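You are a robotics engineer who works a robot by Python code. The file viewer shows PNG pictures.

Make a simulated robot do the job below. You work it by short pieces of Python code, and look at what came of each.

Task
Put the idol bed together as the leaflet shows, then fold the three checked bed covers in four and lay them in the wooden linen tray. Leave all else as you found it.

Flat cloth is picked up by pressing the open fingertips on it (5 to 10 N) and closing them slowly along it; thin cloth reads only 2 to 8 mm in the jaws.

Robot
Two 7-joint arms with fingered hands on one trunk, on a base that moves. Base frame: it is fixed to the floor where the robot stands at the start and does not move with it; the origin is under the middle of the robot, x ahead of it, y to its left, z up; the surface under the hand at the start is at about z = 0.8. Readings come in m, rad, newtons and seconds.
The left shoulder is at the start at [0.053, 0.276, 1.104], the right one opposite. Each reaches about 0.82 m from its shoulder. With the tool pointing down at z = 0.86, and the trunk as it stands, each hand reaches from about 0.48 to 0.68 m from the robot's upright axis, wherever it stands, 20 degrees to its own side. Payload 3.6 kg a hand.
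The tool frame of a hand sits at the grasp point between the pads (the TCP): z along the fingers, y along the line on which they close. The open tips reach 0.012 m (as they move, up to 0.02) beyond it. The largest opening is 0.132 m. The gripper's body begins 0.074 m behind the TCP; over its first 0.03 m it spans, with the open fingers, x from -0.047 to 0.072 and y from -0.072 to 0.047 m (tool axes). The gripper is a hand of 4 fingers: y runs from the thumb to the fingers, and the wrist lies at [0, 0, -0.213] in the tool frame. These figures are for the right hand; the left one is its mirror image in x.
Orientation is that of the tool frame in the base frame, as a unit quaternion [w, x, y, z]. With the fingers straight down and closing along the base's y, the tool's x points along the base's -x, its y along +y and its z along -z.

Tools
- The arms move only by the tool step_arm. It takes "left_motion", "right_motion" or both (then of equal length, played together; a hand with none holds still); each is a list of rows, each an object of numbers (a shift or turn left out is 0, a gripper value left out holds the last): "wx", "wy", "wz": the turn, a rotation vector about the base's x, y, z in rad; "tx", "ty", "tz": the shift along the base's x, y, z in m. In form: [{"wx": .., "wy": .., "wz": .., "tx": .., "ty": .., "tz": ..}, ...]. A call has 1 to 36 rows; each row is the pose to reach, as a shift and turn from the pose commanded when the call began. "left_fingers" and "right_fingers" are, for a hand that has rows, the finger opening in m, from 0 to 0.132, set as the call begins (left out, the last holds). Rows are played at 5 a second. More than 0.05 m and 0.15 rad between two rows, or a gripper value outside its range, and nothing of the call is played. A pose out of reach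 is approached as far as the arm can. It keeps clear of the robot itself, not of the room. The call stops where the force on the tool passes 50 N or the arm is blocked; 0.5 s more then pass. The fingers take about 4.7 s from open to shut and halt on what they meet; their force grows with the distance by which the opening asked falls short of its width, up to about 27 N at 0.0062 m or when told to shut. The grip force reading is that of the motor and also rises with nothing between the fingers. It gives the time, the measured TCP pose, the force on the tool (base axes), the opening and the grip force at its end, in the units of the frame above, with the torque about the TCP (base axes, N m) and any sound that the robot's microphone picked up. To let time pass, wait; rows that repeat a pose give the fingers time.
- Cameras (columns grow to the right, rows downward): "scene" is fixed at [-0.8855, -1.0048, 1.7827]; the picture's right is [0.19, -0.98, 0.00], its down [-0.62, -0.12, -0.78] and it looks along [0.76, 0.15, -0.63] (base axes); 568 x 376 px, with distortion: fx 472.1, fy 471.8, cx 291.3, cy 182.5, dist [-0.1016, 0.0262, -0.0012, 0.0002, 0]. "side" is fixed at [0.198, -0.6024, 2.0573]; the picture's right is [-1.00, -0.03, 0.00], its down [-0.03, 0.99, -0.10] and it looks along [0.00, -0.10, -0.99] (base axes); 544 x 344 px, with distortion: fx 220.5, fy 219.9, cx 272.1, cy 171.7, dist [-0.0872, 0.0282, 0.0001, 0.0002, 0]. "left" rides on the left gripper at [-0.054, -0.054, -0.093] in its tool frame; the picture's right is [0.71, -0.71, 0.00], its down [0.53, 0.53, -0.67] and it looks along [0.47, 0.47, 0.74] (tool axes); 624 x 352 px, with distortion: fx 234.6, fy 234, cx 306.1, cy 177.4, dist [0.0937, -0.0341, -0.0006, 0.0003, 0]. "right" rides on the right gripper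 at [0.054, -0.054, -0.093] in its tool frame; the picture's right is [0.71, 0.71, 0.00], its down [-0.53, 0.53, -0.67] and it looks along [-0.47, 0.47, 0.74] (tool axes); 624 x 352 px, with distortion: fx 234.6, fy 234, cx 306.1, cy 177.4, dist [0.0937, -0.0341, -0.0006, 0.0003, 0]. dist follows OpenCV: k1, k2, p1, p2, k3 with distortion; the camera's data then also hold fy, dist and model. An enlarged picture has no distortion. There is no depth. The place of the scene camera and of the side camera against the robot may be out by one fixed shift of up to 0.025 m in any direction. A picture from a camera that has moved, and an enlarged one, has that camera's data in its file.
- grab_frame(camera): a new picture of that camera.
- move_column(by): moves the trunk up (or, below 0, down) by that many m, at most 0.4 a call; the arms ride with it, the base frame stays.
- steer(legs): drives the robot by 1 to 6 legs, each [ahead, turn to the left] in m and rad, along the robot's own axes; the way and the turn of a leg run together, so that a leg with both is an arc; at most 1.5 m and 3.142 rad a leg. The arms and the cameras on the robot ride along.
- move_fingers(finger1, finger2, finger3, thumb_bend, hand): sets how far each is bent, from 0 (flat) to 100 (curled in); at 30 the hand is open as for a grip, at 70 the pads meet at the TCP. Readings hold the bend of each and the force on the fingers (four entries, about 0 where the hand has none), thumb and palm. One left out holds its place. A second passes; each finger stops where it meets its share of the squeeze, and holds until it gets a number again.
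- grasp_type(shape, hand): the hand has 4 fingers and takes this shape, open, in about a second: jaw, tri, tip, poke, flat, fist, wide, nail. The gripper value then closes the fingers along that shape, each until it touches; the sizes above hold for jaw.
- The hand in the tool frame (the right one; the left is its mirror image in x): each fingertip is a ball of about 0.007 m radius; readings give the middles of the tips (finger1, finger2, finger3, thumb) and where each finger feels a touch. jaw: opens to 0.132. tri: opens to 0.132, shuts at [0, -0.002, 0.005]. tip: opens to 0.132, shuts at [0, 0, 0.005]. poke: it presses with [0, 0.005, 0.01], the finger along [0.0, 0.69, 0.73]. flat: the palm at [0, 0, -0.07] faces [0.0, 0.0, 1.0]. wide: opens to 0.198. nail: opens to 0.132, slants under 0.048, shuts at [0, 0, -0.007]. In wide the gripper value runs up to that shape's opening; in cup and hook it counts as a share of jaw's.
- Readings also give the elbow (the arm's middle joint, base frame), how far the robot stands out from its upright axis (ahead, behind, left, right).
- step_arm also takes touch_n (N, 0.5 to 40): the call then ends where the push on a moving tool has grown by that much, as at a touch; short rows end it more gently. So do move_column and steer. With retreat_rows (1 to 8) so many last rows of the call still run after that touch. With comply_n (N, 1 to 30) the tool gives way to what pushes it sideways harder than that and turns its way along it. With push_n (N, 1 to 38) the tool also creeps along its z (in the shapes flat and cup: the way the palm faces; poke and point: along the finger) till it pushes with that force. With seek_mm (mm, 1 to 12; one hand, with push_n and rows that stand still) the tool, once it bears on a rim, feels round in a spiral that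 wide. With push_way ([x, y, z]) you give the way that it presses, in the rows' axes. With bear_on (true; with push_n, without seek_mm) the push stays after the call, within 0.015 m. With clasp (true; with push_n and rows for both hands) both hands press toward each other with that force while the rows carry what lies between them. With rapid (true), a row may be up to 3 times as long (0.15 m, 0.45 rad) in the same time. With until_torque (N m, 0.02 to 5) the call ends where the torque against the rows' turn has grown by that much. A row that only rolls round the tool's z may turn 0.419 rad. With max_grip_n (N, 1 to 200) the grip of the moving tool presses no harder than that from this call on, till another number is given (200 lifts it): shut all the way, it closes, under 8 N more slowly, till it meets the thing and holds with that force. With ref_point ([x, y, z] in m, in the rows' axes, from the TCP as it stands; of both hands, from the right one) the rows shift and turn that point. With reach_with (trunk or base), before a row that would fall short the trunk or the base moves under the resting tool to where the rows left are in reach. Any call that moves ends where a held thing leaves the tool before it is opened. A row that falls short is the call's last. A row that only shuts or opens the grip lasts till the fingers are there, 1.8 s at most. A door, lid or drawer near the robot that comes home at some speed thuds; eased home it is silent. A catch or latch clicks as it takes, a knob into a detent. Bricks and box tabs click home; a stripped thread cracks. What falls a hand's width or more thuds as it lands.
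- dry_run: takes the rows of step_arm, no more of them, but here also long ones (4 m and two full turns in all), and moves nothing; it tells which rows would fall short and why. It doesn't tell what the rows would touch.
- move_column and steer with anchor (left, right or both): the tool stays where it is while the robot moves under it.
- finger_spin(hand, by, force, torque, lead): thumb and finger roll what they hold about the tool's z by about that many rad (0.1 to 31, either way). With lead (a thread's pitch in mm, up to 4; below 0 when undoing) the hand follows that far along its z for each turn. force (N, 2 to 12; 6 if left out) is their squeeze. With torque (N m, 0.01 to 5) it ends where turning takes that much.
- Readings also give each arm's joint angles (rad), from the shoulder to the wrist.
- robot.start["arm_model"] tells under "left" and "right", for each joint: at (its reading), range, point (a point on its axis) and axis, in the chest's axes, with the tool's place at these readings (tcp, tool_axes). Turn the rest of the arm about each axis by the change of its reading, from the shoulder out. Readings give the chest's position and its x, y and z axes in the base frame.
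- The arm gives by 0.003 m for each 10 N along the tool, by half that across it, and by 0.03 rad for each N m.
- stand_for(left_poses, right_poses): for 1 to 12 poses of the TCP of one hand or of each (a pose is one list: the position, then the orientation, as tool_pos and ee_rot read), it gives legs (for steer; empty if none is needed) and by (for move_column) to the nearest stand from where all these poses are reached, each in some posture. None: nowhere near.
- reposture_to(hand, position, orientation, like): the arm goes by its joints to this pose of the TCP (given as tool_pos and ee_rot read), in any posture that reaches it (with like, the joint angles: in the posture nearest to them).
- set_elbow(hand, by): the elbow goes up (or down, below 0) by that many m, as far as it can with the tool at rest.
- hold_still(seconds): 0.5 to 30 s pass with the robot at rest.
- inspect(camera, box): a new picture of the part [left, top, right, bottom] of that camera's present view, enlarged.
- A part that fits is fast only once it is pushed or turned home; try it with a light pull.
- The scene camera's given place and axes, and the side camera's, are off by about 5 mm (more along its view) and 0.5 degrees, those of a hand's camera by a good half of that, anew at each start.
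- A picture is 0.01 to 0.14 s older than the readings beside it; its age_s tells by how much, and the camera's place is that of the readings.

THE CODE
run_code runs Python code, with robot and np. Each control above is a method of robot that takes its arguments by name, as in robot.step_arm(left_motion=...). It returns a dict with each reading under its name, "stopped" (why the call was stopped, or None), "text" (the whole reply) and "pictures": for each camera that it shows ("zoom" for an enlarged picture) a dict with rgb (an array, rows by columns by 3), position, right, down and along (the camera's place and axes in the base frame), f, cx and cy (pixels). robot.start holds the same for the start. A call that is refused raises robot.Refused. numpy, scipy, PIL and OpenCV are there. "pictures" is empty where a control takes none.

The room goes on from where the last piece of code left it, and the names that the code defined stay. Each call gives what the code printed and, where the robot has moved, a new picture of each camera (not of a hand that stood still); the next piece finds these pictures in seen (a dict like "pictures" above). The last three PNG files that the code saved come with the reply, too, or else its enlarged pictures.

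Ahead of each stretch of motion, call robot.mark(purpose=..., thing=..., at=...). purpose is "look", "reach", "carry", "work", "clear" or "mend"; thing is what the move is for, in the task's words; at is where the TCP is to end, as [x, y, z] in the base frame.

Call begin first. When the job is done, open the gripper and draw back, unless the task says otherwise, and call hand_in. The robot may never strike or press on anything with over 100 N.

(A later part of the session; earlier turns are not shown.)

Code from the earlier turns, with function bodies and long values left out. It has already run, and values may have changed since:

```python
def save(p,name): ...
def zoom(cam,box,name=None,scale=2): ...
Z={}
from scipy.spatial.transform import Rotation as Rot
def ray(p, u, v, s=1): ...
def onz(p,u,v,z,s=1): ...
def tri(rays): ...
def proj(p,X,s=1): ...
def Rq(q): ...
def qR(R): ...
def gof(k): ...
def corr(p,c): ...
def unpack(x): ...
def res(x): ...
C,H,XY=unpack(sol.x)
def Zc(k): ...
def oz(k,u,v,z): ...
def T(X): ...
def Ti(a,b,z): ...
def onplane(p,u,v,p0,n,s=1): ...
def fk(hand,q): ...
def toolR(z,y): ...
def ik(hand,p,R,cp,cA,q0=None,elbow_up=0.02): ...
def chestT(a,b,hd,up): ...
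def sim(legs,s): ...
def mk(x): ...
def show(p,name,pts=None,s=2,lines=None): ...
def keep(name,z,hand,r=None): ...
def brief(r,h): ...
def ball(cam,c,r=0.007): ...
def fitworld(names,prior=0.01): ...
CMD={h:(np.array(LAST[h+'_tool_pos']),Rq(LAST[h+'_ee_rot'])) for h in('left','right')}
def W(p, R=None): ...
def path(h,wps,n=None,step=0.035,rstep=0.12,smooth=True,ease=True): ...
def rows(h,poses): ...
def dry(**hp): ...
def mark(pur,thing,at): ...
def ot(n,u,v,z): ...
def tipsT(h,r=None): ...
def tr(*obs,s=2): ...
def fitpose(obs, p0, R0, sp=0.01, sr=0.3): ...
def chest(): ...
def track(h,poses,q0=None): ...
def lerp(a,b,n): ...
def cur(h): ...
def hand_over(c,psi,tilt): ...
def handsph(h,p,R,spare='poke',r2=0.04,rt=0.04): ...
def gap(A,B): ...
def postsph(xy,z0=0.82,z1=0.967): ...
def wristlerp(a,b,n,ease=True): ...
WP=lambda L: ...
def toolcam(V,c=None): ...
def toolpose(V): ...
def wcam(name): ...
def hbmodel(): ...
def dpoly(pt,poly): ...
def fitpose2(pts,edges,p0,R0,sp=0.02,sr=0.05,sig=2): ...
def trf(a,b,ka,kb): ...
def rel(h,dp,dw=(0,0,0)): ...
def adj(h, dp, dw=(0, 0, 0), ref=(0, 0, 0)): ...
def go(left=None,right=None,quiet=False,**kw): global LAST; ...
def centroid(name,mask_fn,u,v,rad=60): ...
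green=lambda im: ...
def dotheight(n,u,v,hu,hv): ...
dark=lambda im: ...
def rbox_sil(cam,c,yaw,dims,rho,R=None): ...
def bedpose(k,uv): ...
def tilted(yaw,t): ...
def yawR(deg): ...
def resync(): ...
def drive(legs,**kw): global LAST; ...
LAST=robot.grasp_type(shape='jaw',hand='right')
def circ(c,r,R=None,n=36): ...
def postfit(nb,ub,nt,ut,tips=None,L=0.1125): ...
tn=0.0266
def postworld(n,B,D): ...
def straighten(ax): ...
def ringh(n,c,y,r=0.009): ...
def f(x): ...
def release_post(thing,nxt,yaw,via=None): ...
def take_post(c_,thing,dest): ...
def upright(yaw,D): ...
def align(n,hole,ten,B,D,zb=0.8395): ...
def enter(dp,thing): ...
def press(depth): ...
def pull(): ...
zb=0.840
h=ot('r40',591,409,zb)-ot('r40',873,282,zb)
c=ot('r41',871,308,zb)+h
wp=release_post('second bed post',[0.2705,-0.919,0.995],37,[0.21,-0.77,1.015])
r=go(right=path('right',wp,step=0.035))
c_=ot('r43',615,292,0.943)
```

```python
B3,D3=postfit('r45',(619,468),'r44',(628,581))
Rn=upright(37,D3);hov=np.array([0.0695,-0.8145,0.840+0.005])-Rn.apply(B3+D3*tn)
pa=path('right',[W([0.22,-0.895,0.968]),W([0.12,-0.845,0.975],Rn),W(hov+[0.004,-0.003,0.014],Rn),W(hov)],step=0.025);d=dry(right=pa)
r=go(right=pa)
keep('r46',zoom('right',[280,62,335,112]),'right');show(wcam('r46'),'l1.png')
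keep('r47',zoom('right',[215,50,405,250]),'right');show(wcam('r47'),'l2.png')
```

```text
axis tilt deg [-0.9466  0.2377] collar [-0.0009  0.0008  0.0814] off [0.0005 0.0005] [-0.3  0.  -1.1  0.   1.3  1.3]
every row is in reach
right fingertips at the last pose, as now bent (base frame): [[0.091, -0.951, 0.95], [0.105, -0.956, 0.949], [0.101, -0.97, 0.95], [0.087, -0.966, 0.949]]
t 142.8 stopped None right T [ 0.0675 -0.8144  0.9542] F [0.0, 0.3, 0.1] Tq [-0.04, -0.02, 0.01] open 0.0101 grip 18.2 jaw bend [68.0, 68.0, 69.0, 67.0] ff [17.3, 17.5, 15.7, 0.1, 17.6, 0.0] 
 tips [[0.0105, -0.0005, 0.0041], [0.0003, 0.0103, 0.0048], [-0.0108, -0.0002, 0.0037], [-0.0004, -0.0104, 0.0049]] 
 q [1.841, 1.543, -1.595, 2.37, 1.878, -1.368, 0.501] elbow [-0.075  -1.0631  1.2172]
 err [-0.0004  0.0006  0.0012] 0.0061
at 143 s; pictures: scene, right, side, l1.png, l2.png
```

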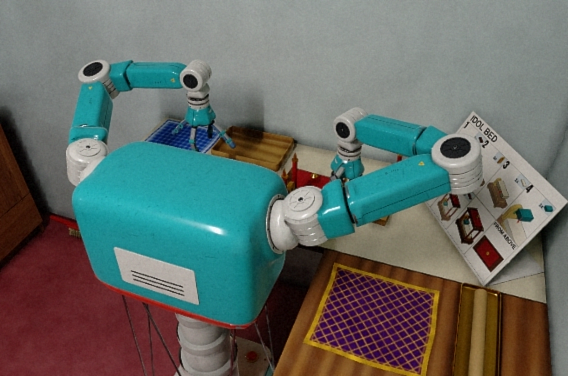

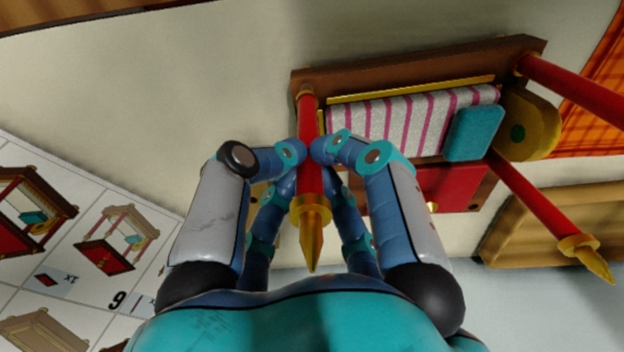

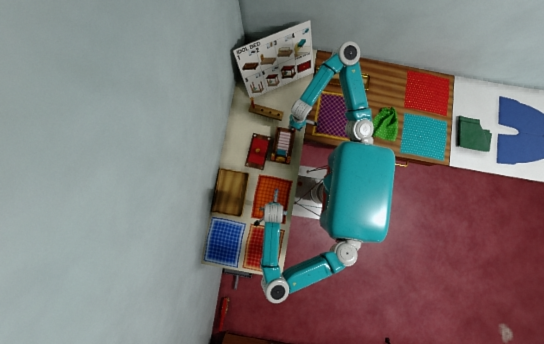

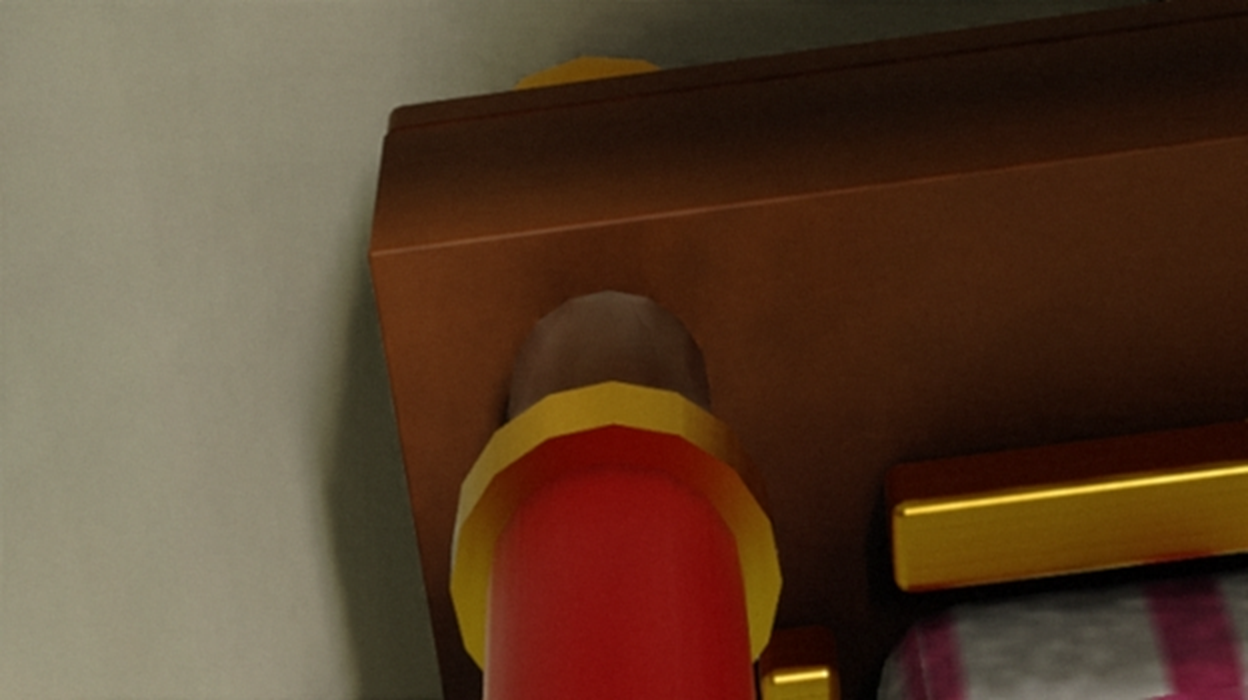

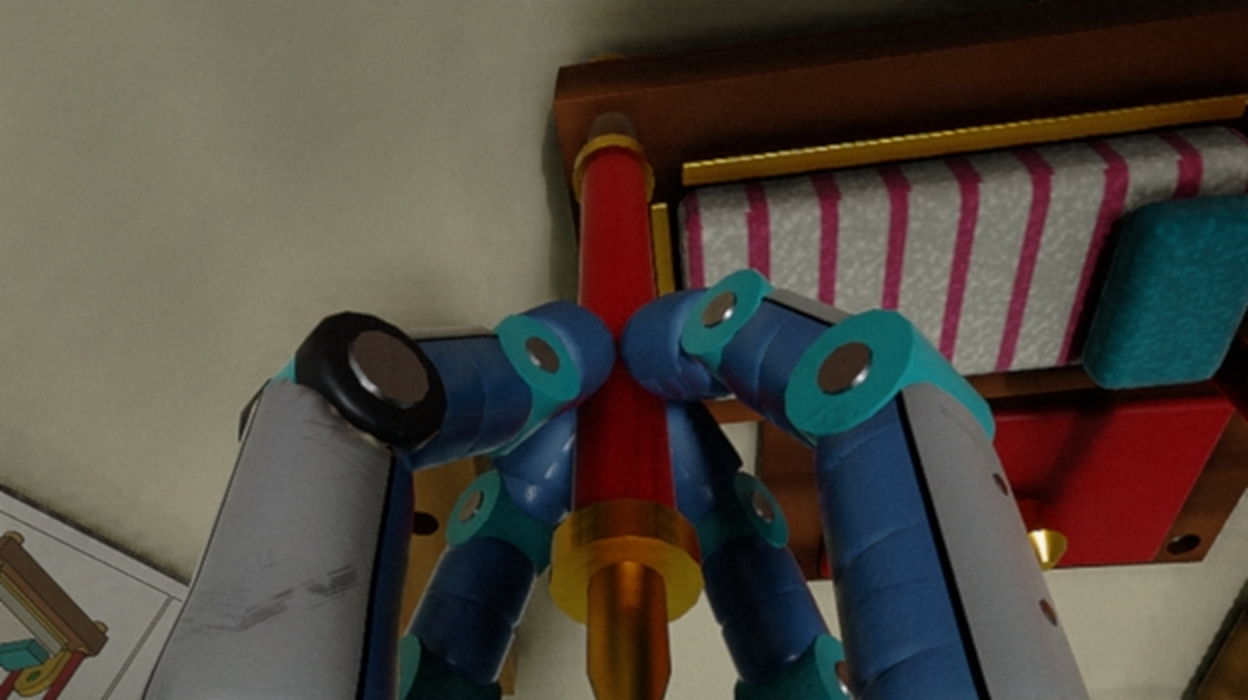

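```python
B3,D3=postfit('r46',(615,586),'r47',(627,581))
E,ax=postworld('r46',B3,D3)
for zb_ in(0.8395,0.8415,0.8435):
    cnr=ot('r46',371,254,zb_);e2=ot('r46',1248,137,zb_);yw=np.arctan2(-(e2-cnr)[0],(e2-cnr)[1]);Hh=cnr+Rot.from_euler('z',yw).apply([0.0127,0.0129,0]);print(zb_,np.degrees(yw),Hh,proj(wcam('r46'),Ti(*Hh),2))
print('end',E,ot('r46',609,391,E[2]),ax)
keep('r48',zoom('right',[280,25,570,150]),'right');show(wcam('r48'),'l1.png')
Z['t_f']=zoom('side',[272,112,312,146],'l2.png')
```

```text
axis tilt deg [-1.0183  0.3168] collar [-0.001   0.0008  0.0814] off [0.0005 0.0004] [-0.2  0.  -1.   0.   1.2  1.1]
0.8395 -0.9744702899358622 [ 0.0736 -0.8149  0.8395] [[608.8339 431.3579]]
0.8415 -0.9744702899358532 [ 0.073  -0.8147  0.8415] [[611.0444 433.0063]]
0.8435 -0.9744702899358538 [ 0.0723 -0.8145  0.8435] [[613.2963 434.6857]]
end [ 0.0689 -0.8142  0.8464] [ 0.0684 -0.8142  0.8464] [ 0.0116 -0.0036 -0.9999]
at 143 s; pictures: l1.png, l2.png
```

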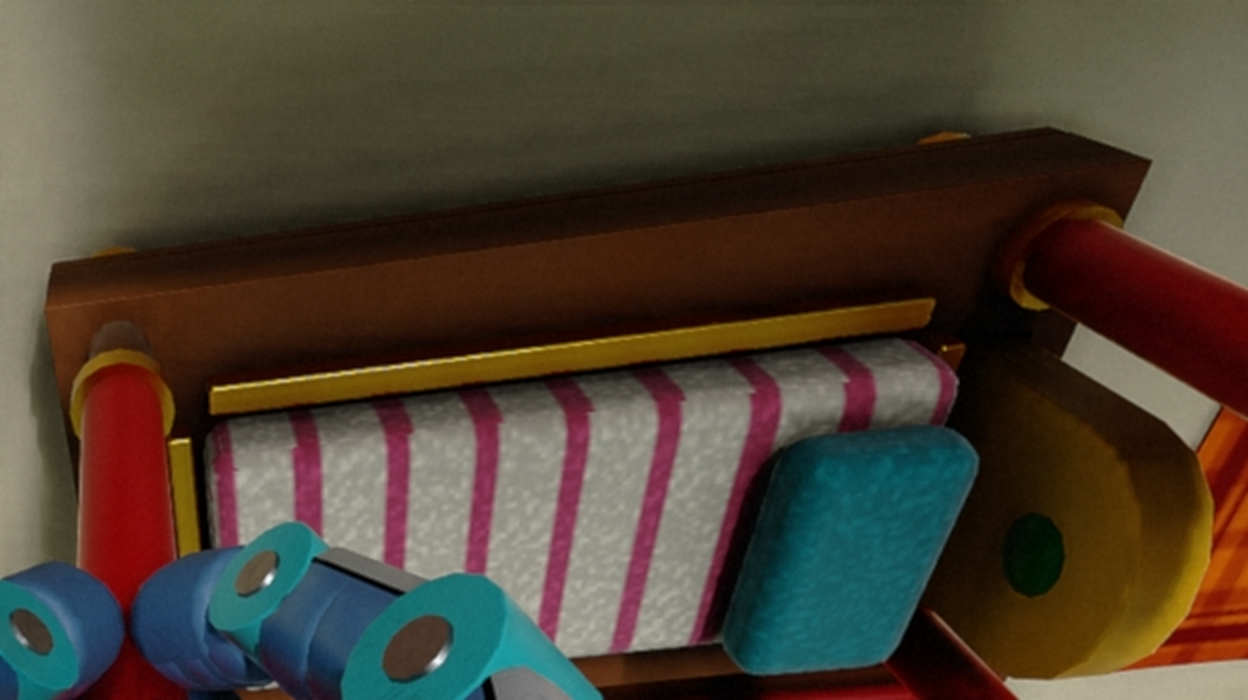

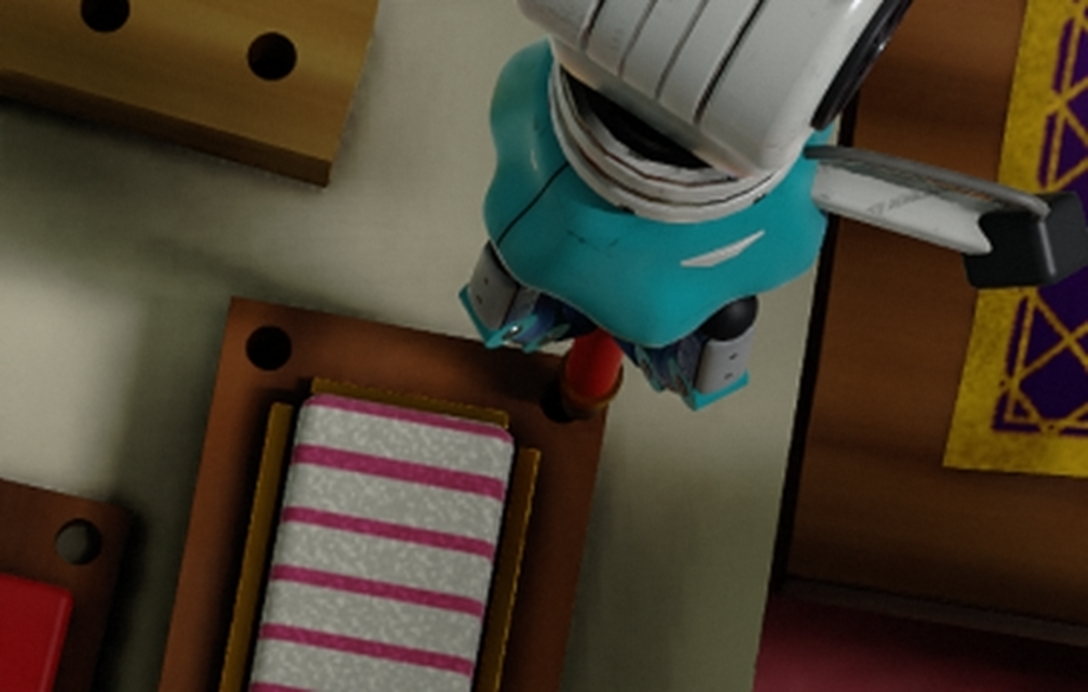

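```python
for z in(0.838,0.840,0.842): print(z,np.linalg.norm(ot('r48',47,308,z)-ot('r48',1151,160,z)))
print('side: hole',T(oz('t_f',563,399,H['bed'])),'collar',T(oz('t_f',591,383,H['bed']+0.006+0.0266)))
r=go(right=path('right',[adj('right',[0.0046,-0.0005,-0.0015])],n=2))
keep('r49',zoom('right',[280,62,335,112]),'right');show(wcam('r49'),'l1.png')
```

```text
0.838 0.20040915162051146
0.84 0.19851112088205616
0.842 0.196613090143601
side: hole [ 0.0685 -0.8148  0.8375] collar [ 0.0632 -0.8105  0.8701]
t 143.7 stopped None right T [ 0.0724 -0.8156  0.9524] F [-0.1, 0.2, -0.5] Tq [-0.05, -0.04, 0.0] open 0.0101 grip 18.3 jaw bend [68.0, 68.0, 69.0, 67.0] ff [17.3, 17.5, 15.6, 0.0, 17.6, 0.1] 
 tips [[0.0105, -0.0005, 0.0041], [0.0003, 0.0103, 0.0048], [-0.0108, -0.0002, 0.0037], [-0.0004, -0.0104, 0.0049]] 
 q [1.833, 1.541, -1.595, 2.358, 1.868, -1.361, 0.49] elbow [-0.0751 -1.0631  1.2161]
 err [-0.0001 -0.0001  0.0009] 0.0023
at 144 s; pictures: scene, right, side, l1.png
```

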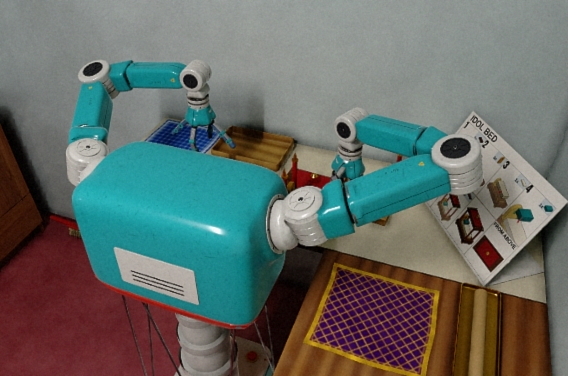

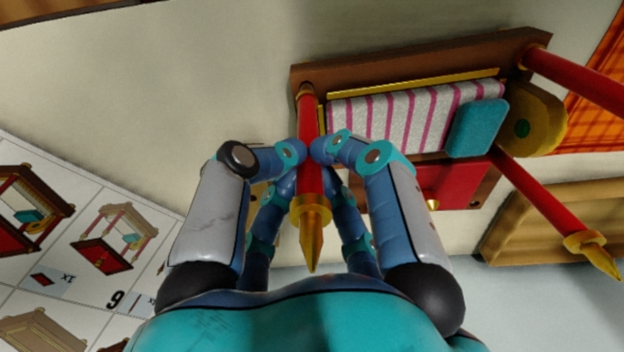

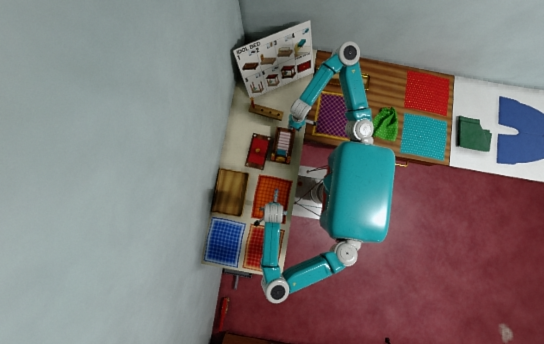

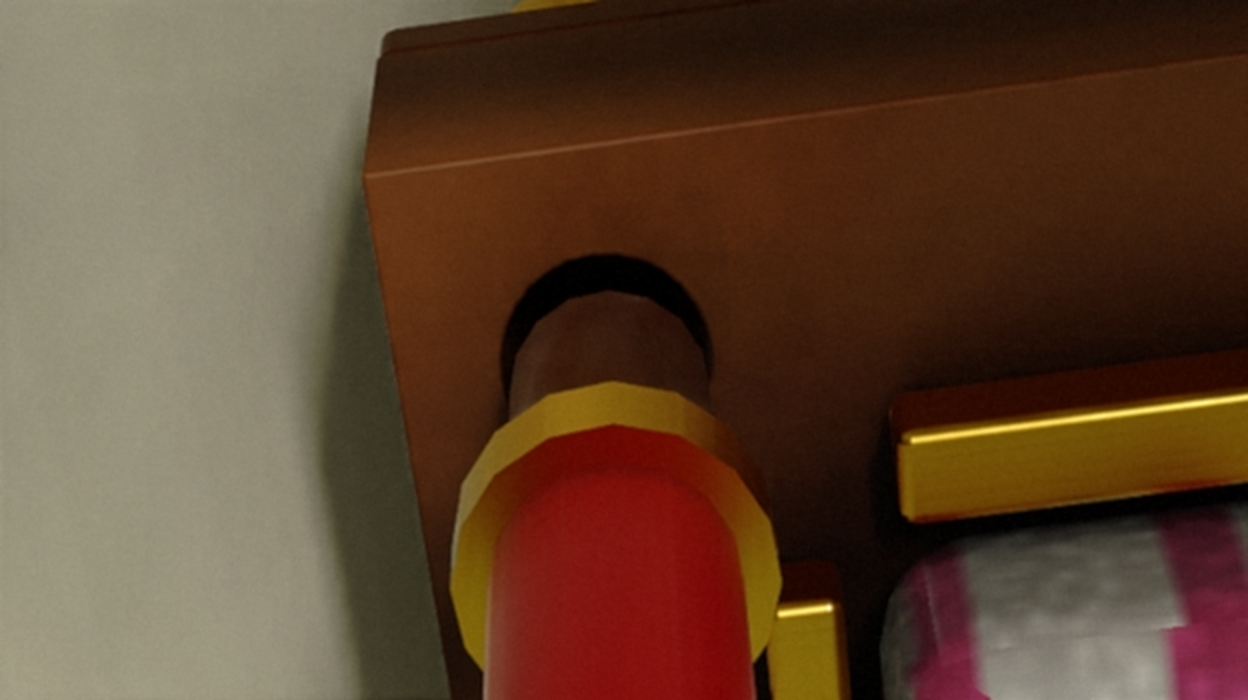

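```python
dp=align('r49',(607,360),(609,391),B3,D3,0.839)
r=enter(dp,'third bed post')
keep('r50',zoom('right',[280,62,335,112]),'right');show(wcam('r50'),'l1.png')
```

```text
hole [ 0.0743 -0.8149  0.839 ] end [ 0.074  -0.8148  0.8446] dp [ 0.0003 -0.0001 -0.0056] axis [ 0.0184 -0.0002 -0.9998]
t 145.3 stopped stopped in row 6 (right hand): the force on the tool changed by as much as was asked; the commanded pose now lies on the row's line, as far along as the tool got right T [ 0.0727 -0.8158  0.946 ] F [-0.1, 0.1, -3.1] Tq [-0.02, -0.01, 0.01] open 0.0103 grip 26.7 jaw bend [68.0, 68.0, 69.0, 67.0] ff [22.9, 23.9, 21.2, 0.1, 24.1, 0.1] 
 tips [[0.0105, -0.0005, 0.0041], [0.0003, 0.0103, 0.0048], [-0.0108, -0.0002, 0.0037], [0.0, -0.0104, 0.0034]] 
 q [1.817, 1.538, -1.6, 2.361, 1.848, -1.349, 0.494] elbow [-0.0726 -1.0638  1.213 ]
 err [-0.0001 -0.0002  0.014 ] 0.0016
["stopped in row 6 (right hand): the force on the tool changed by as much as was asked; the commanded pose now lies on the row's line, as far along as the tool got"]
at 145 s; pictures: scene, right, side, l1.png
```

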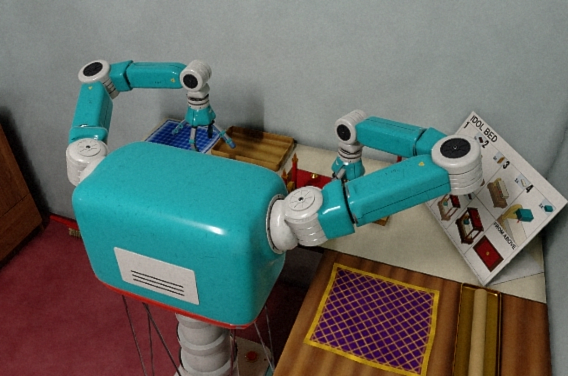

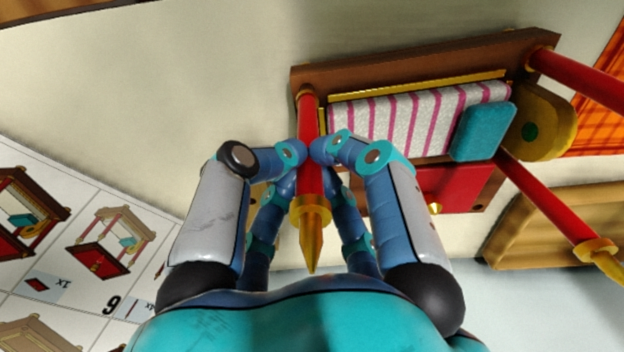

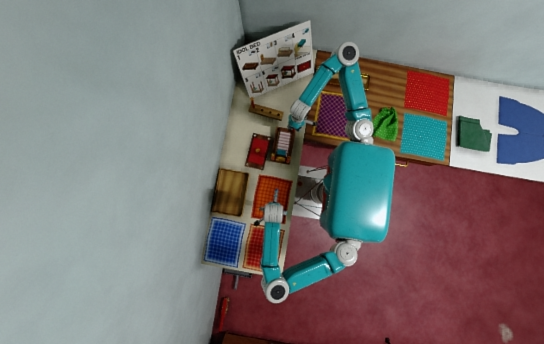

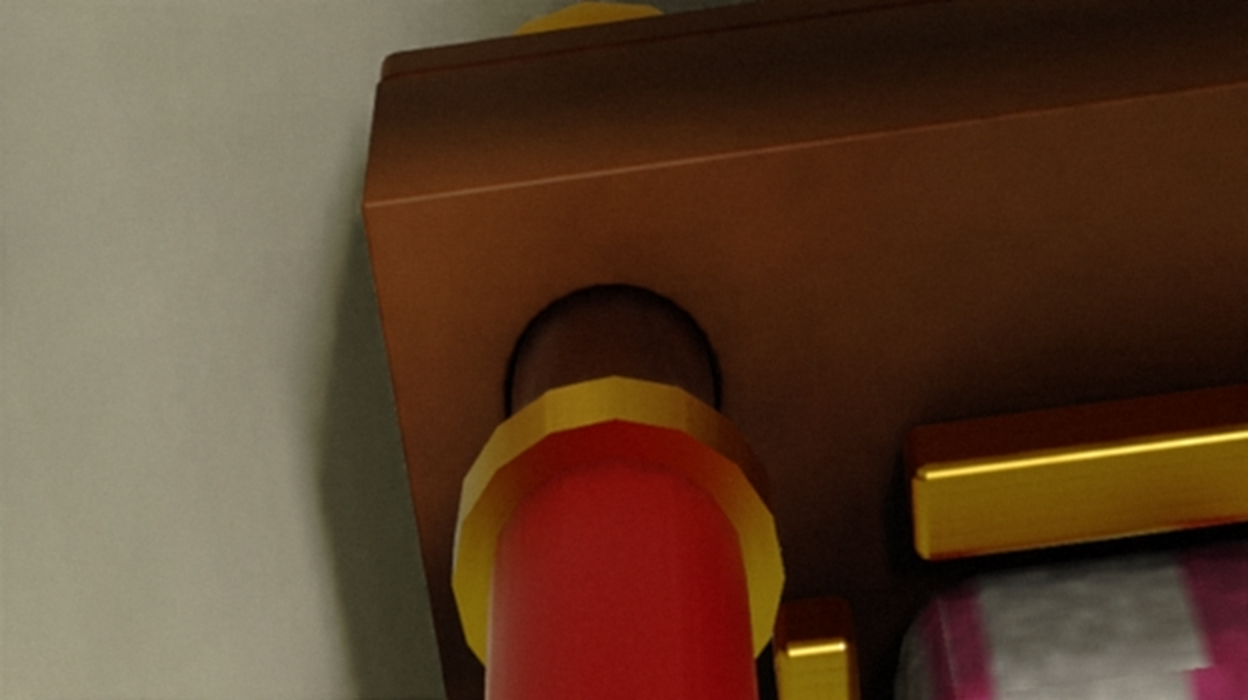

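```python
r=press(0.030)
keep('r51',zoom('right',[280,72,335,122]),'right');show(wcam('r51'),'l1.png')
if r['right_force'][2]>12:
    r=pull();keep('r52',zoom('right',[280,72,335,122]),'right');show(wcam('r52'),'l2.png')
```

```text
t 147.7 stopped None right T [ 0.0731 -0.8142  0.9257] F [-1.4, -0.4, 21.2] Tq [-0.07, 0.05, 0.0] open 0.011 grip 27.3 jaw bend [69.0, 68.0, 69.0, 67.0] ff [27.7, 28.0, 27.0, 0.0, 31.0, 0.0] 
 tips [[0.0105, -0.0005, 0.0041], [0.0003, 0.011, 0.004], [-0.0108, -0.0002, 0.0037], [0.0004, -0.0097, 0.0039]] 
 q [1.763, 1.52, -1.616, 2.374, 1.778, -1.304, 0.518] elbow [-0.0667 -1.0642  1.205 ]
 err [0.0004 0.0016 0.0097] 0.0103
t 149.2 stopped None right T [ 0.0728 -0.8155  0.9289] F [0.1, 0.4, -3.6] Tq [-0.01, -0.04, 0.01] open 0.0106 grip 26.7 jaw bend [68.0, 68.0, 69.0, 67.0] ff [23.6, 25.2, 23.9, 0.1, 26.5, 0.0] 
 tips [[0.0105, -0.0005, 0.0041], [-0.0001, 0.0107, 0.0046], [-0.0108, -0.0002, 0.0037], [0.0004, -0.0097, 0.0039]] 
 q [1.77, 1.525, -1.609, 2.374, 1.796, -1.318, 0.513] elbow [-0.0686 -1.0642  1.2061]
 err [ 0.0001  0.0003 -0.0003] 0.0042
at 149 s; pictures: scene, right, side, l1.png, l2.png
```

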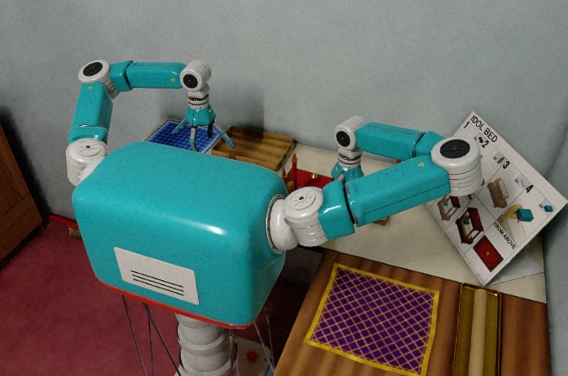

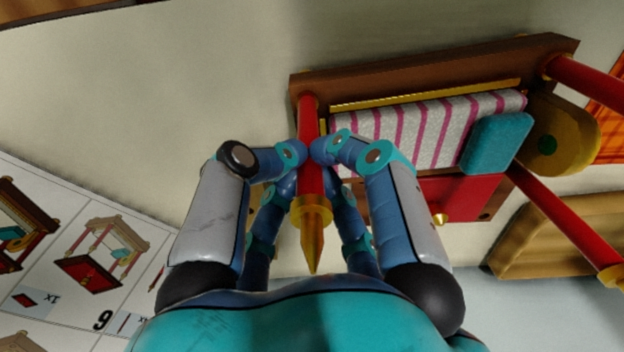

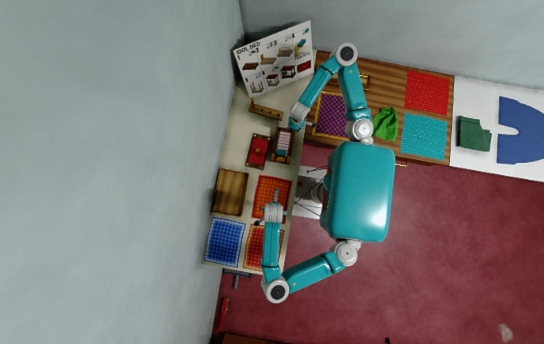

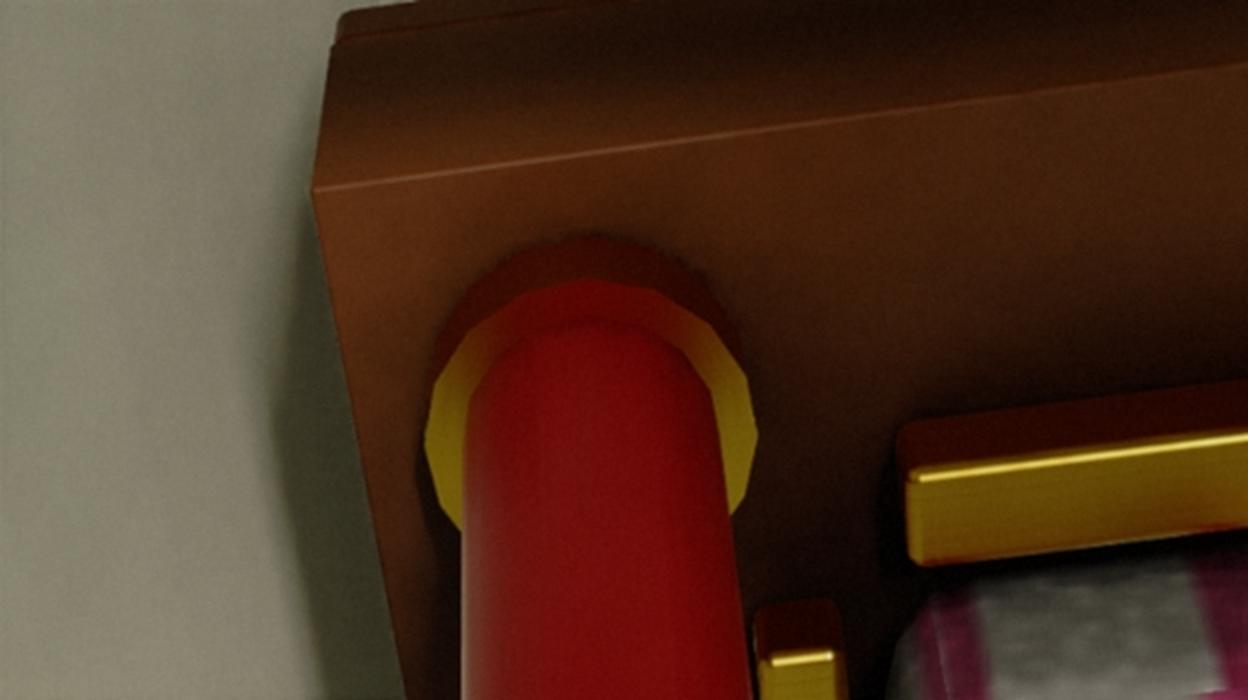

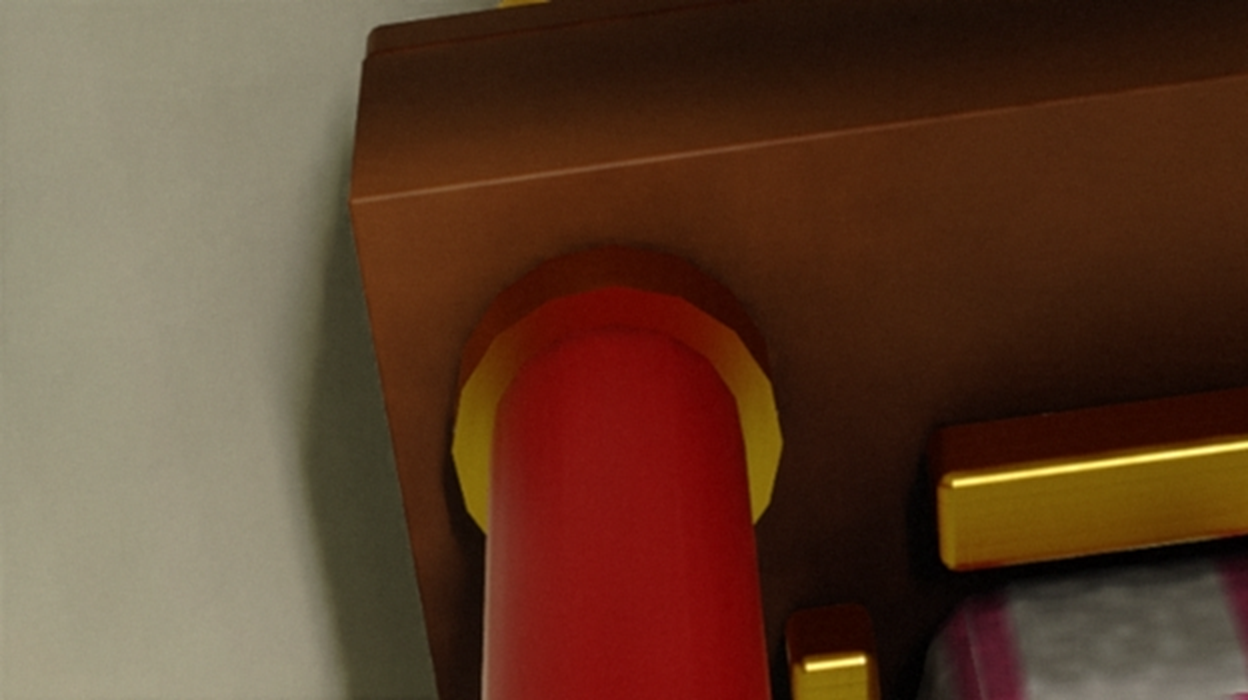

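```python
h=ot('r50',613,392,zb)-ot('r50',363,205,zb);print(h)
c=ot('r51',313,190,zb)+h;print('gap',ringh('r51',c,236),ringh('r51',c,279))
wp=release_post('third bed post',[0.319,-0.9245,0.995],37,[0.18,-0.865,1.018])
mark('reach','fourth bed post',Ti(0.319,-0.9245,0.912))
r=go(right=path('right',wp,step=0.035))
keep('r53',zoom('right',[255,60,365,200]),'right');show(wcam('r53'),'l1.png')
Z['t_b10']=zoom('side',[245,115,305,172],'l2.png')
```

```text
[0.0129 0.0127 0.    ]
gap 0.0015172772742233418 0.007080585781177033
open 0.0356 [0.1, 0.0, 0.0, 0.0, 0.0, 0.0] [0.0, -0.1, -0.2]
t 154.1 stopped None right T [ 0.3188 -0.9238  0.9958] F [-0.3, 0.3, 0.0] Tq [-0.05, -0.05, 0.0] open 0.0356 grip 0.0 jaw bend [59.0, 59.0, 59.0, 59.0] ff [0.1, 0.0, 0.0, 0.0, 0.0, 0.1] 
 tips [[0.0244, 0.0, 0.0056], [0.0001, 0.0237, 0.0055], [-0.0257, -0.0004, 0.005], [0.0004, -0.0245, 0.0048]] 
 q [1.742, 1.101, -1.562, 1.054, 1.888, -1.604, -0.347] elbow [ 0.0351 -0.9828  1.191 ]
 err [-0.0002  0.0007  0.0008] 0.0021
at 154 s; pictures: scene, right, side, l1.png, l2.png
```

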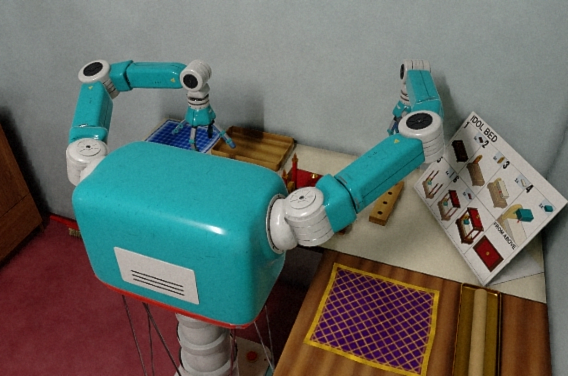

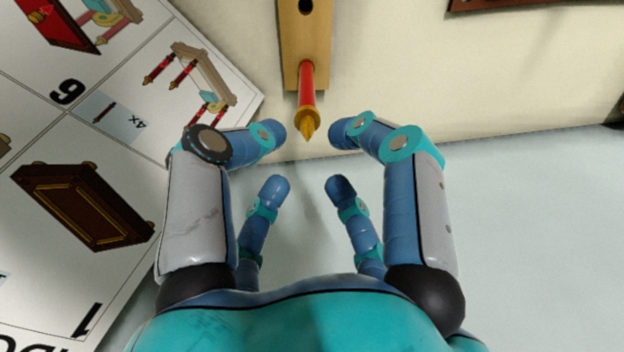

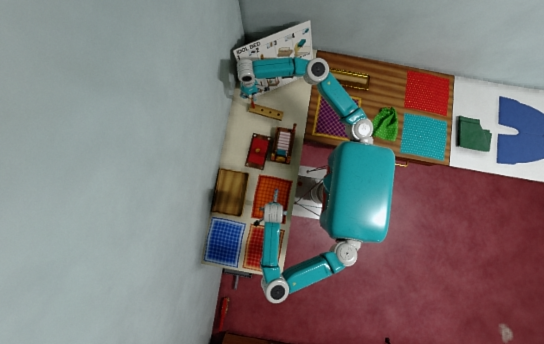

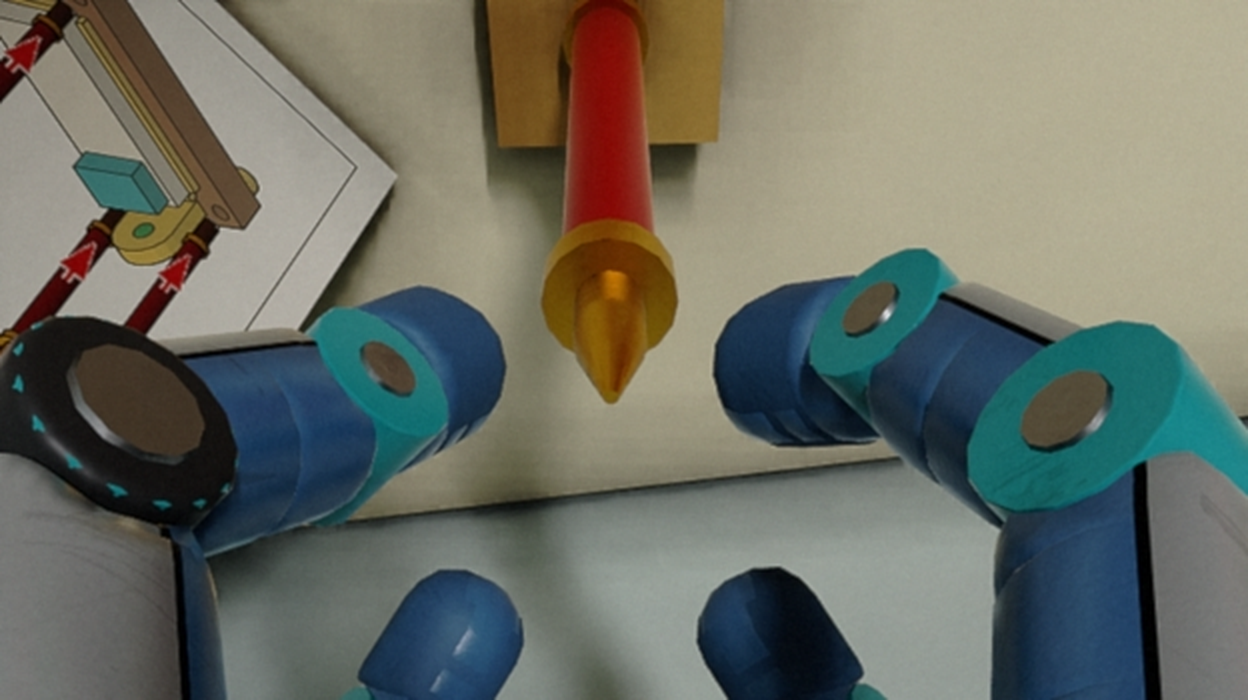

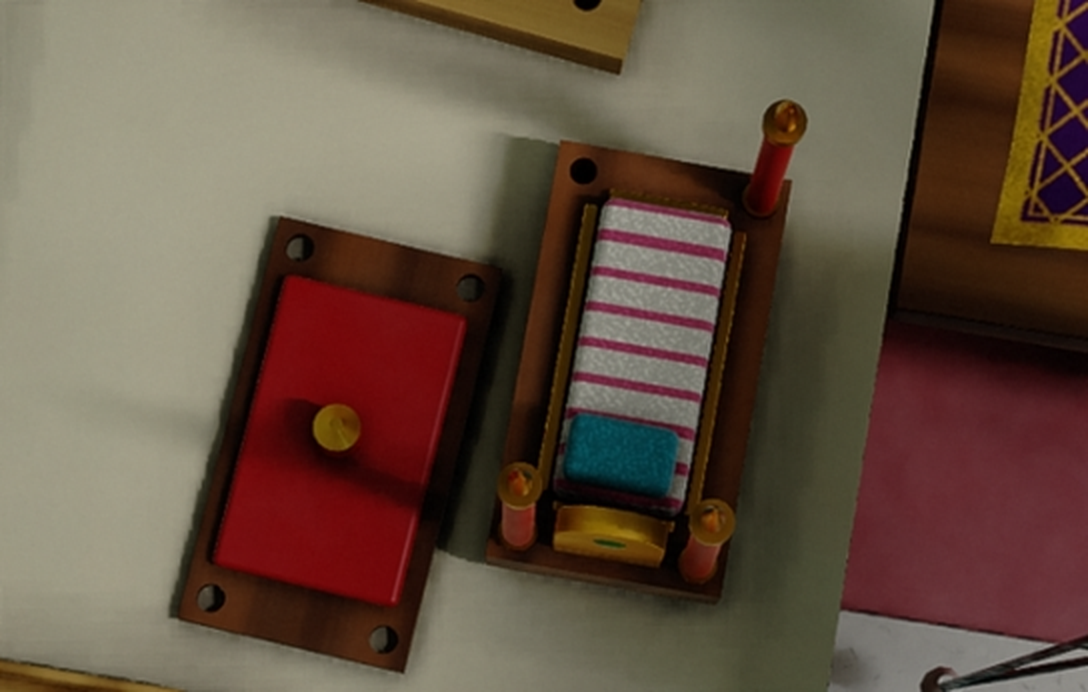

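```python
a=T(oz('t_b10',784,121,H['bed']+0.117));b=T(oz('t_b10',762,198,H['bed']+0.006));print('FN',(a-b)/0.111,a,b,'FW hole',T(oz('t_b10',583,171,H['bed'])))
c_=ot('r53',610,300,0.943);print(c_)
take_post(c_,'fourth bed post',[0.156,-0.816])
keep('r54',zoom('right',[215,50,405,250]),'right');show(wcam('r54'),'l1.png')
keep('r55',zoom('right',[280,60,335,125]),'right');show(wcam('r55'),'l2.png')
```

```text
FN [ 0.0137 -0.0033  1.    ] [ 0.0707 -0.8155  0.9545] [ 0.0691 -0.8152  0.8435] FW hole [ 0.1535 -0.8161  0.8375]
[ 0.3192 -0.9239  0.943 ]
grip 0.0113 [23.0, 23.4, 23.0, 0.0, 24.4, 0.0] [0.0, 0.1, 0.0] [[0.0095, 0.0006, 0.0041], [-0.0001, 0.0111, 0.0029], [-0.011, -0.0006, 0.0035], [0.0002, -0.0094, 0.0036]]
lift [0.0, 0.1, -0.5] None
at 159 s; pictures: scene, right, side, l1.png, l2.png
```

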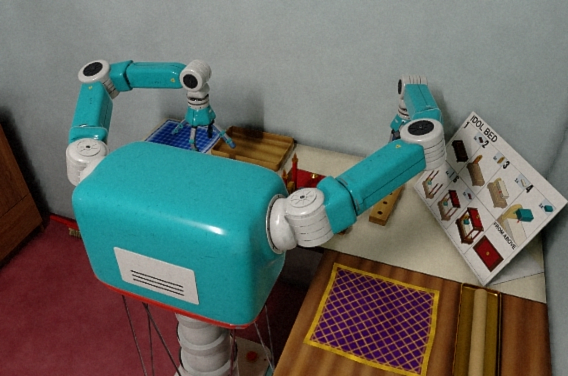

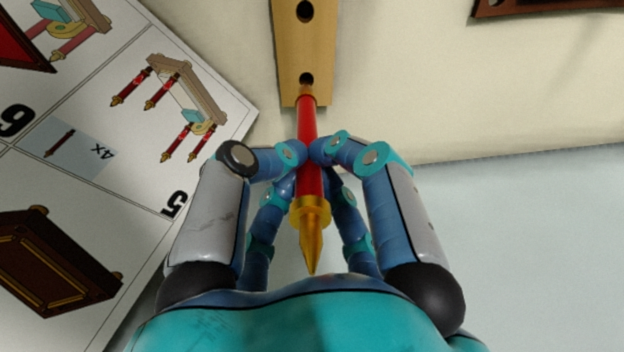

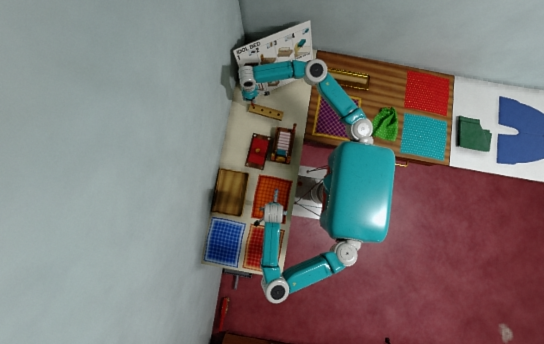

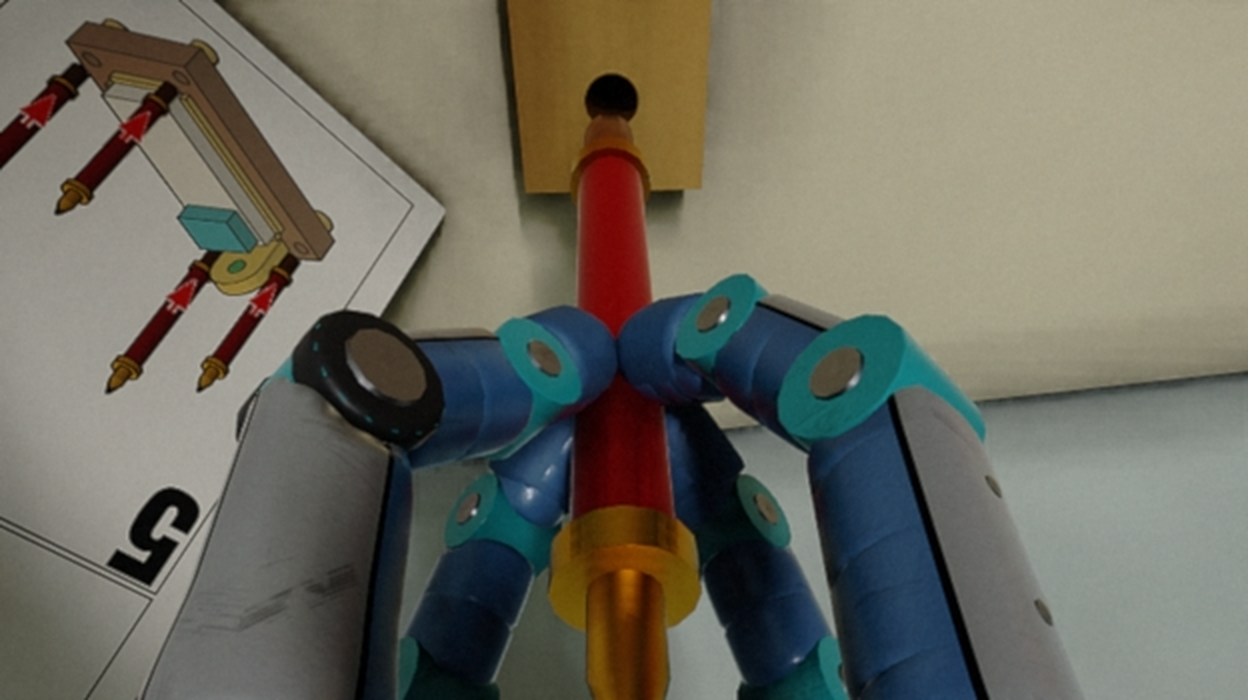

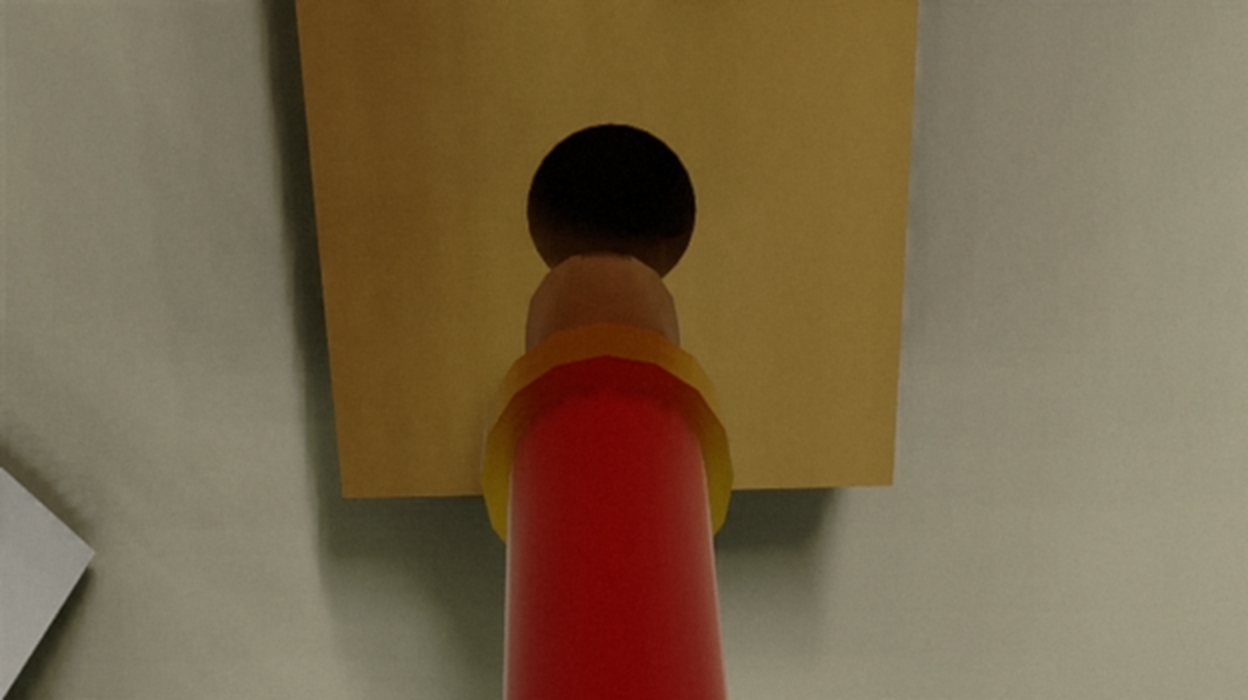

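```python
B4,D4=postfit('r55',(607,477),'r54',(625,588))
Rn=upright(115,D4);hov=np.array([0.1575,-0.816,0.840+0.007])-Rn.apply(B4+D4*tn)
pa=path('right',[W([0.27,-0.895,0.97],upright(65,D4)),W([0.19,-0.84,0.975],Rn),W(hov+[0.004,-0.003,0.012],Rn),W(hov)],step=0.025,rstep=0.13);d=dry(right=pa)
r=go(right=pa)
keep('r56',zoom('right',[280,62,335,112]),'right');show(wcam('r56'),'l1.png')
keep('r57',zoom('right',[215,50,405,250]),'right');show(wcam('r57'),'l2.png')
Z['t_f2']=zoom('side',[258,108,304,146],'l3.png')
```

```text
axis tilt deg [-0.9842 -0.2533] collar [-0.0019  0.0007  0.0814] off [0.0002 0.0002] [-0.1  0.  -0.3  0.   0.4  0.4]
every row is in reach
right fingertips at the last pose, as now bent (base frame): [[0.174, -0.979, 0.952], [0.18, -0.965, 0.952], [0.194, -0.973, 0.952], [0.186, -0.985, 0.952]]
t 161.8 stopped None right T [ 0.1568 -0.8175  0.9561] F [0.2, 0.0, -0.2] Tq [-0.01, 0.02, 0.0] open 0.0113 grip 27.8 jaw bend [69.0, 68.0, 68.0, 67.0] ff [23.1, 23.4, 23.1, 0.1, 24.6, 0.0] 
 tips [[0.0095, 0.0006, 0.0041], [-0.0001, 0.0111, 0.0029], [-0.011, -0.0006, 0.0035], [0.0002, -0.0094, 0.0036]] 
 q [1.71, 1.372, -1.485, 2.021, 1.854, -1.449, -1.025] elbow [-0.0263 -1.0412  1.198 ]
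 err [0.0003 0.0003 0.0011] 0.0048
at 162 s; pictures: scene, right, side, l1.png, l2.png, l3.png
```

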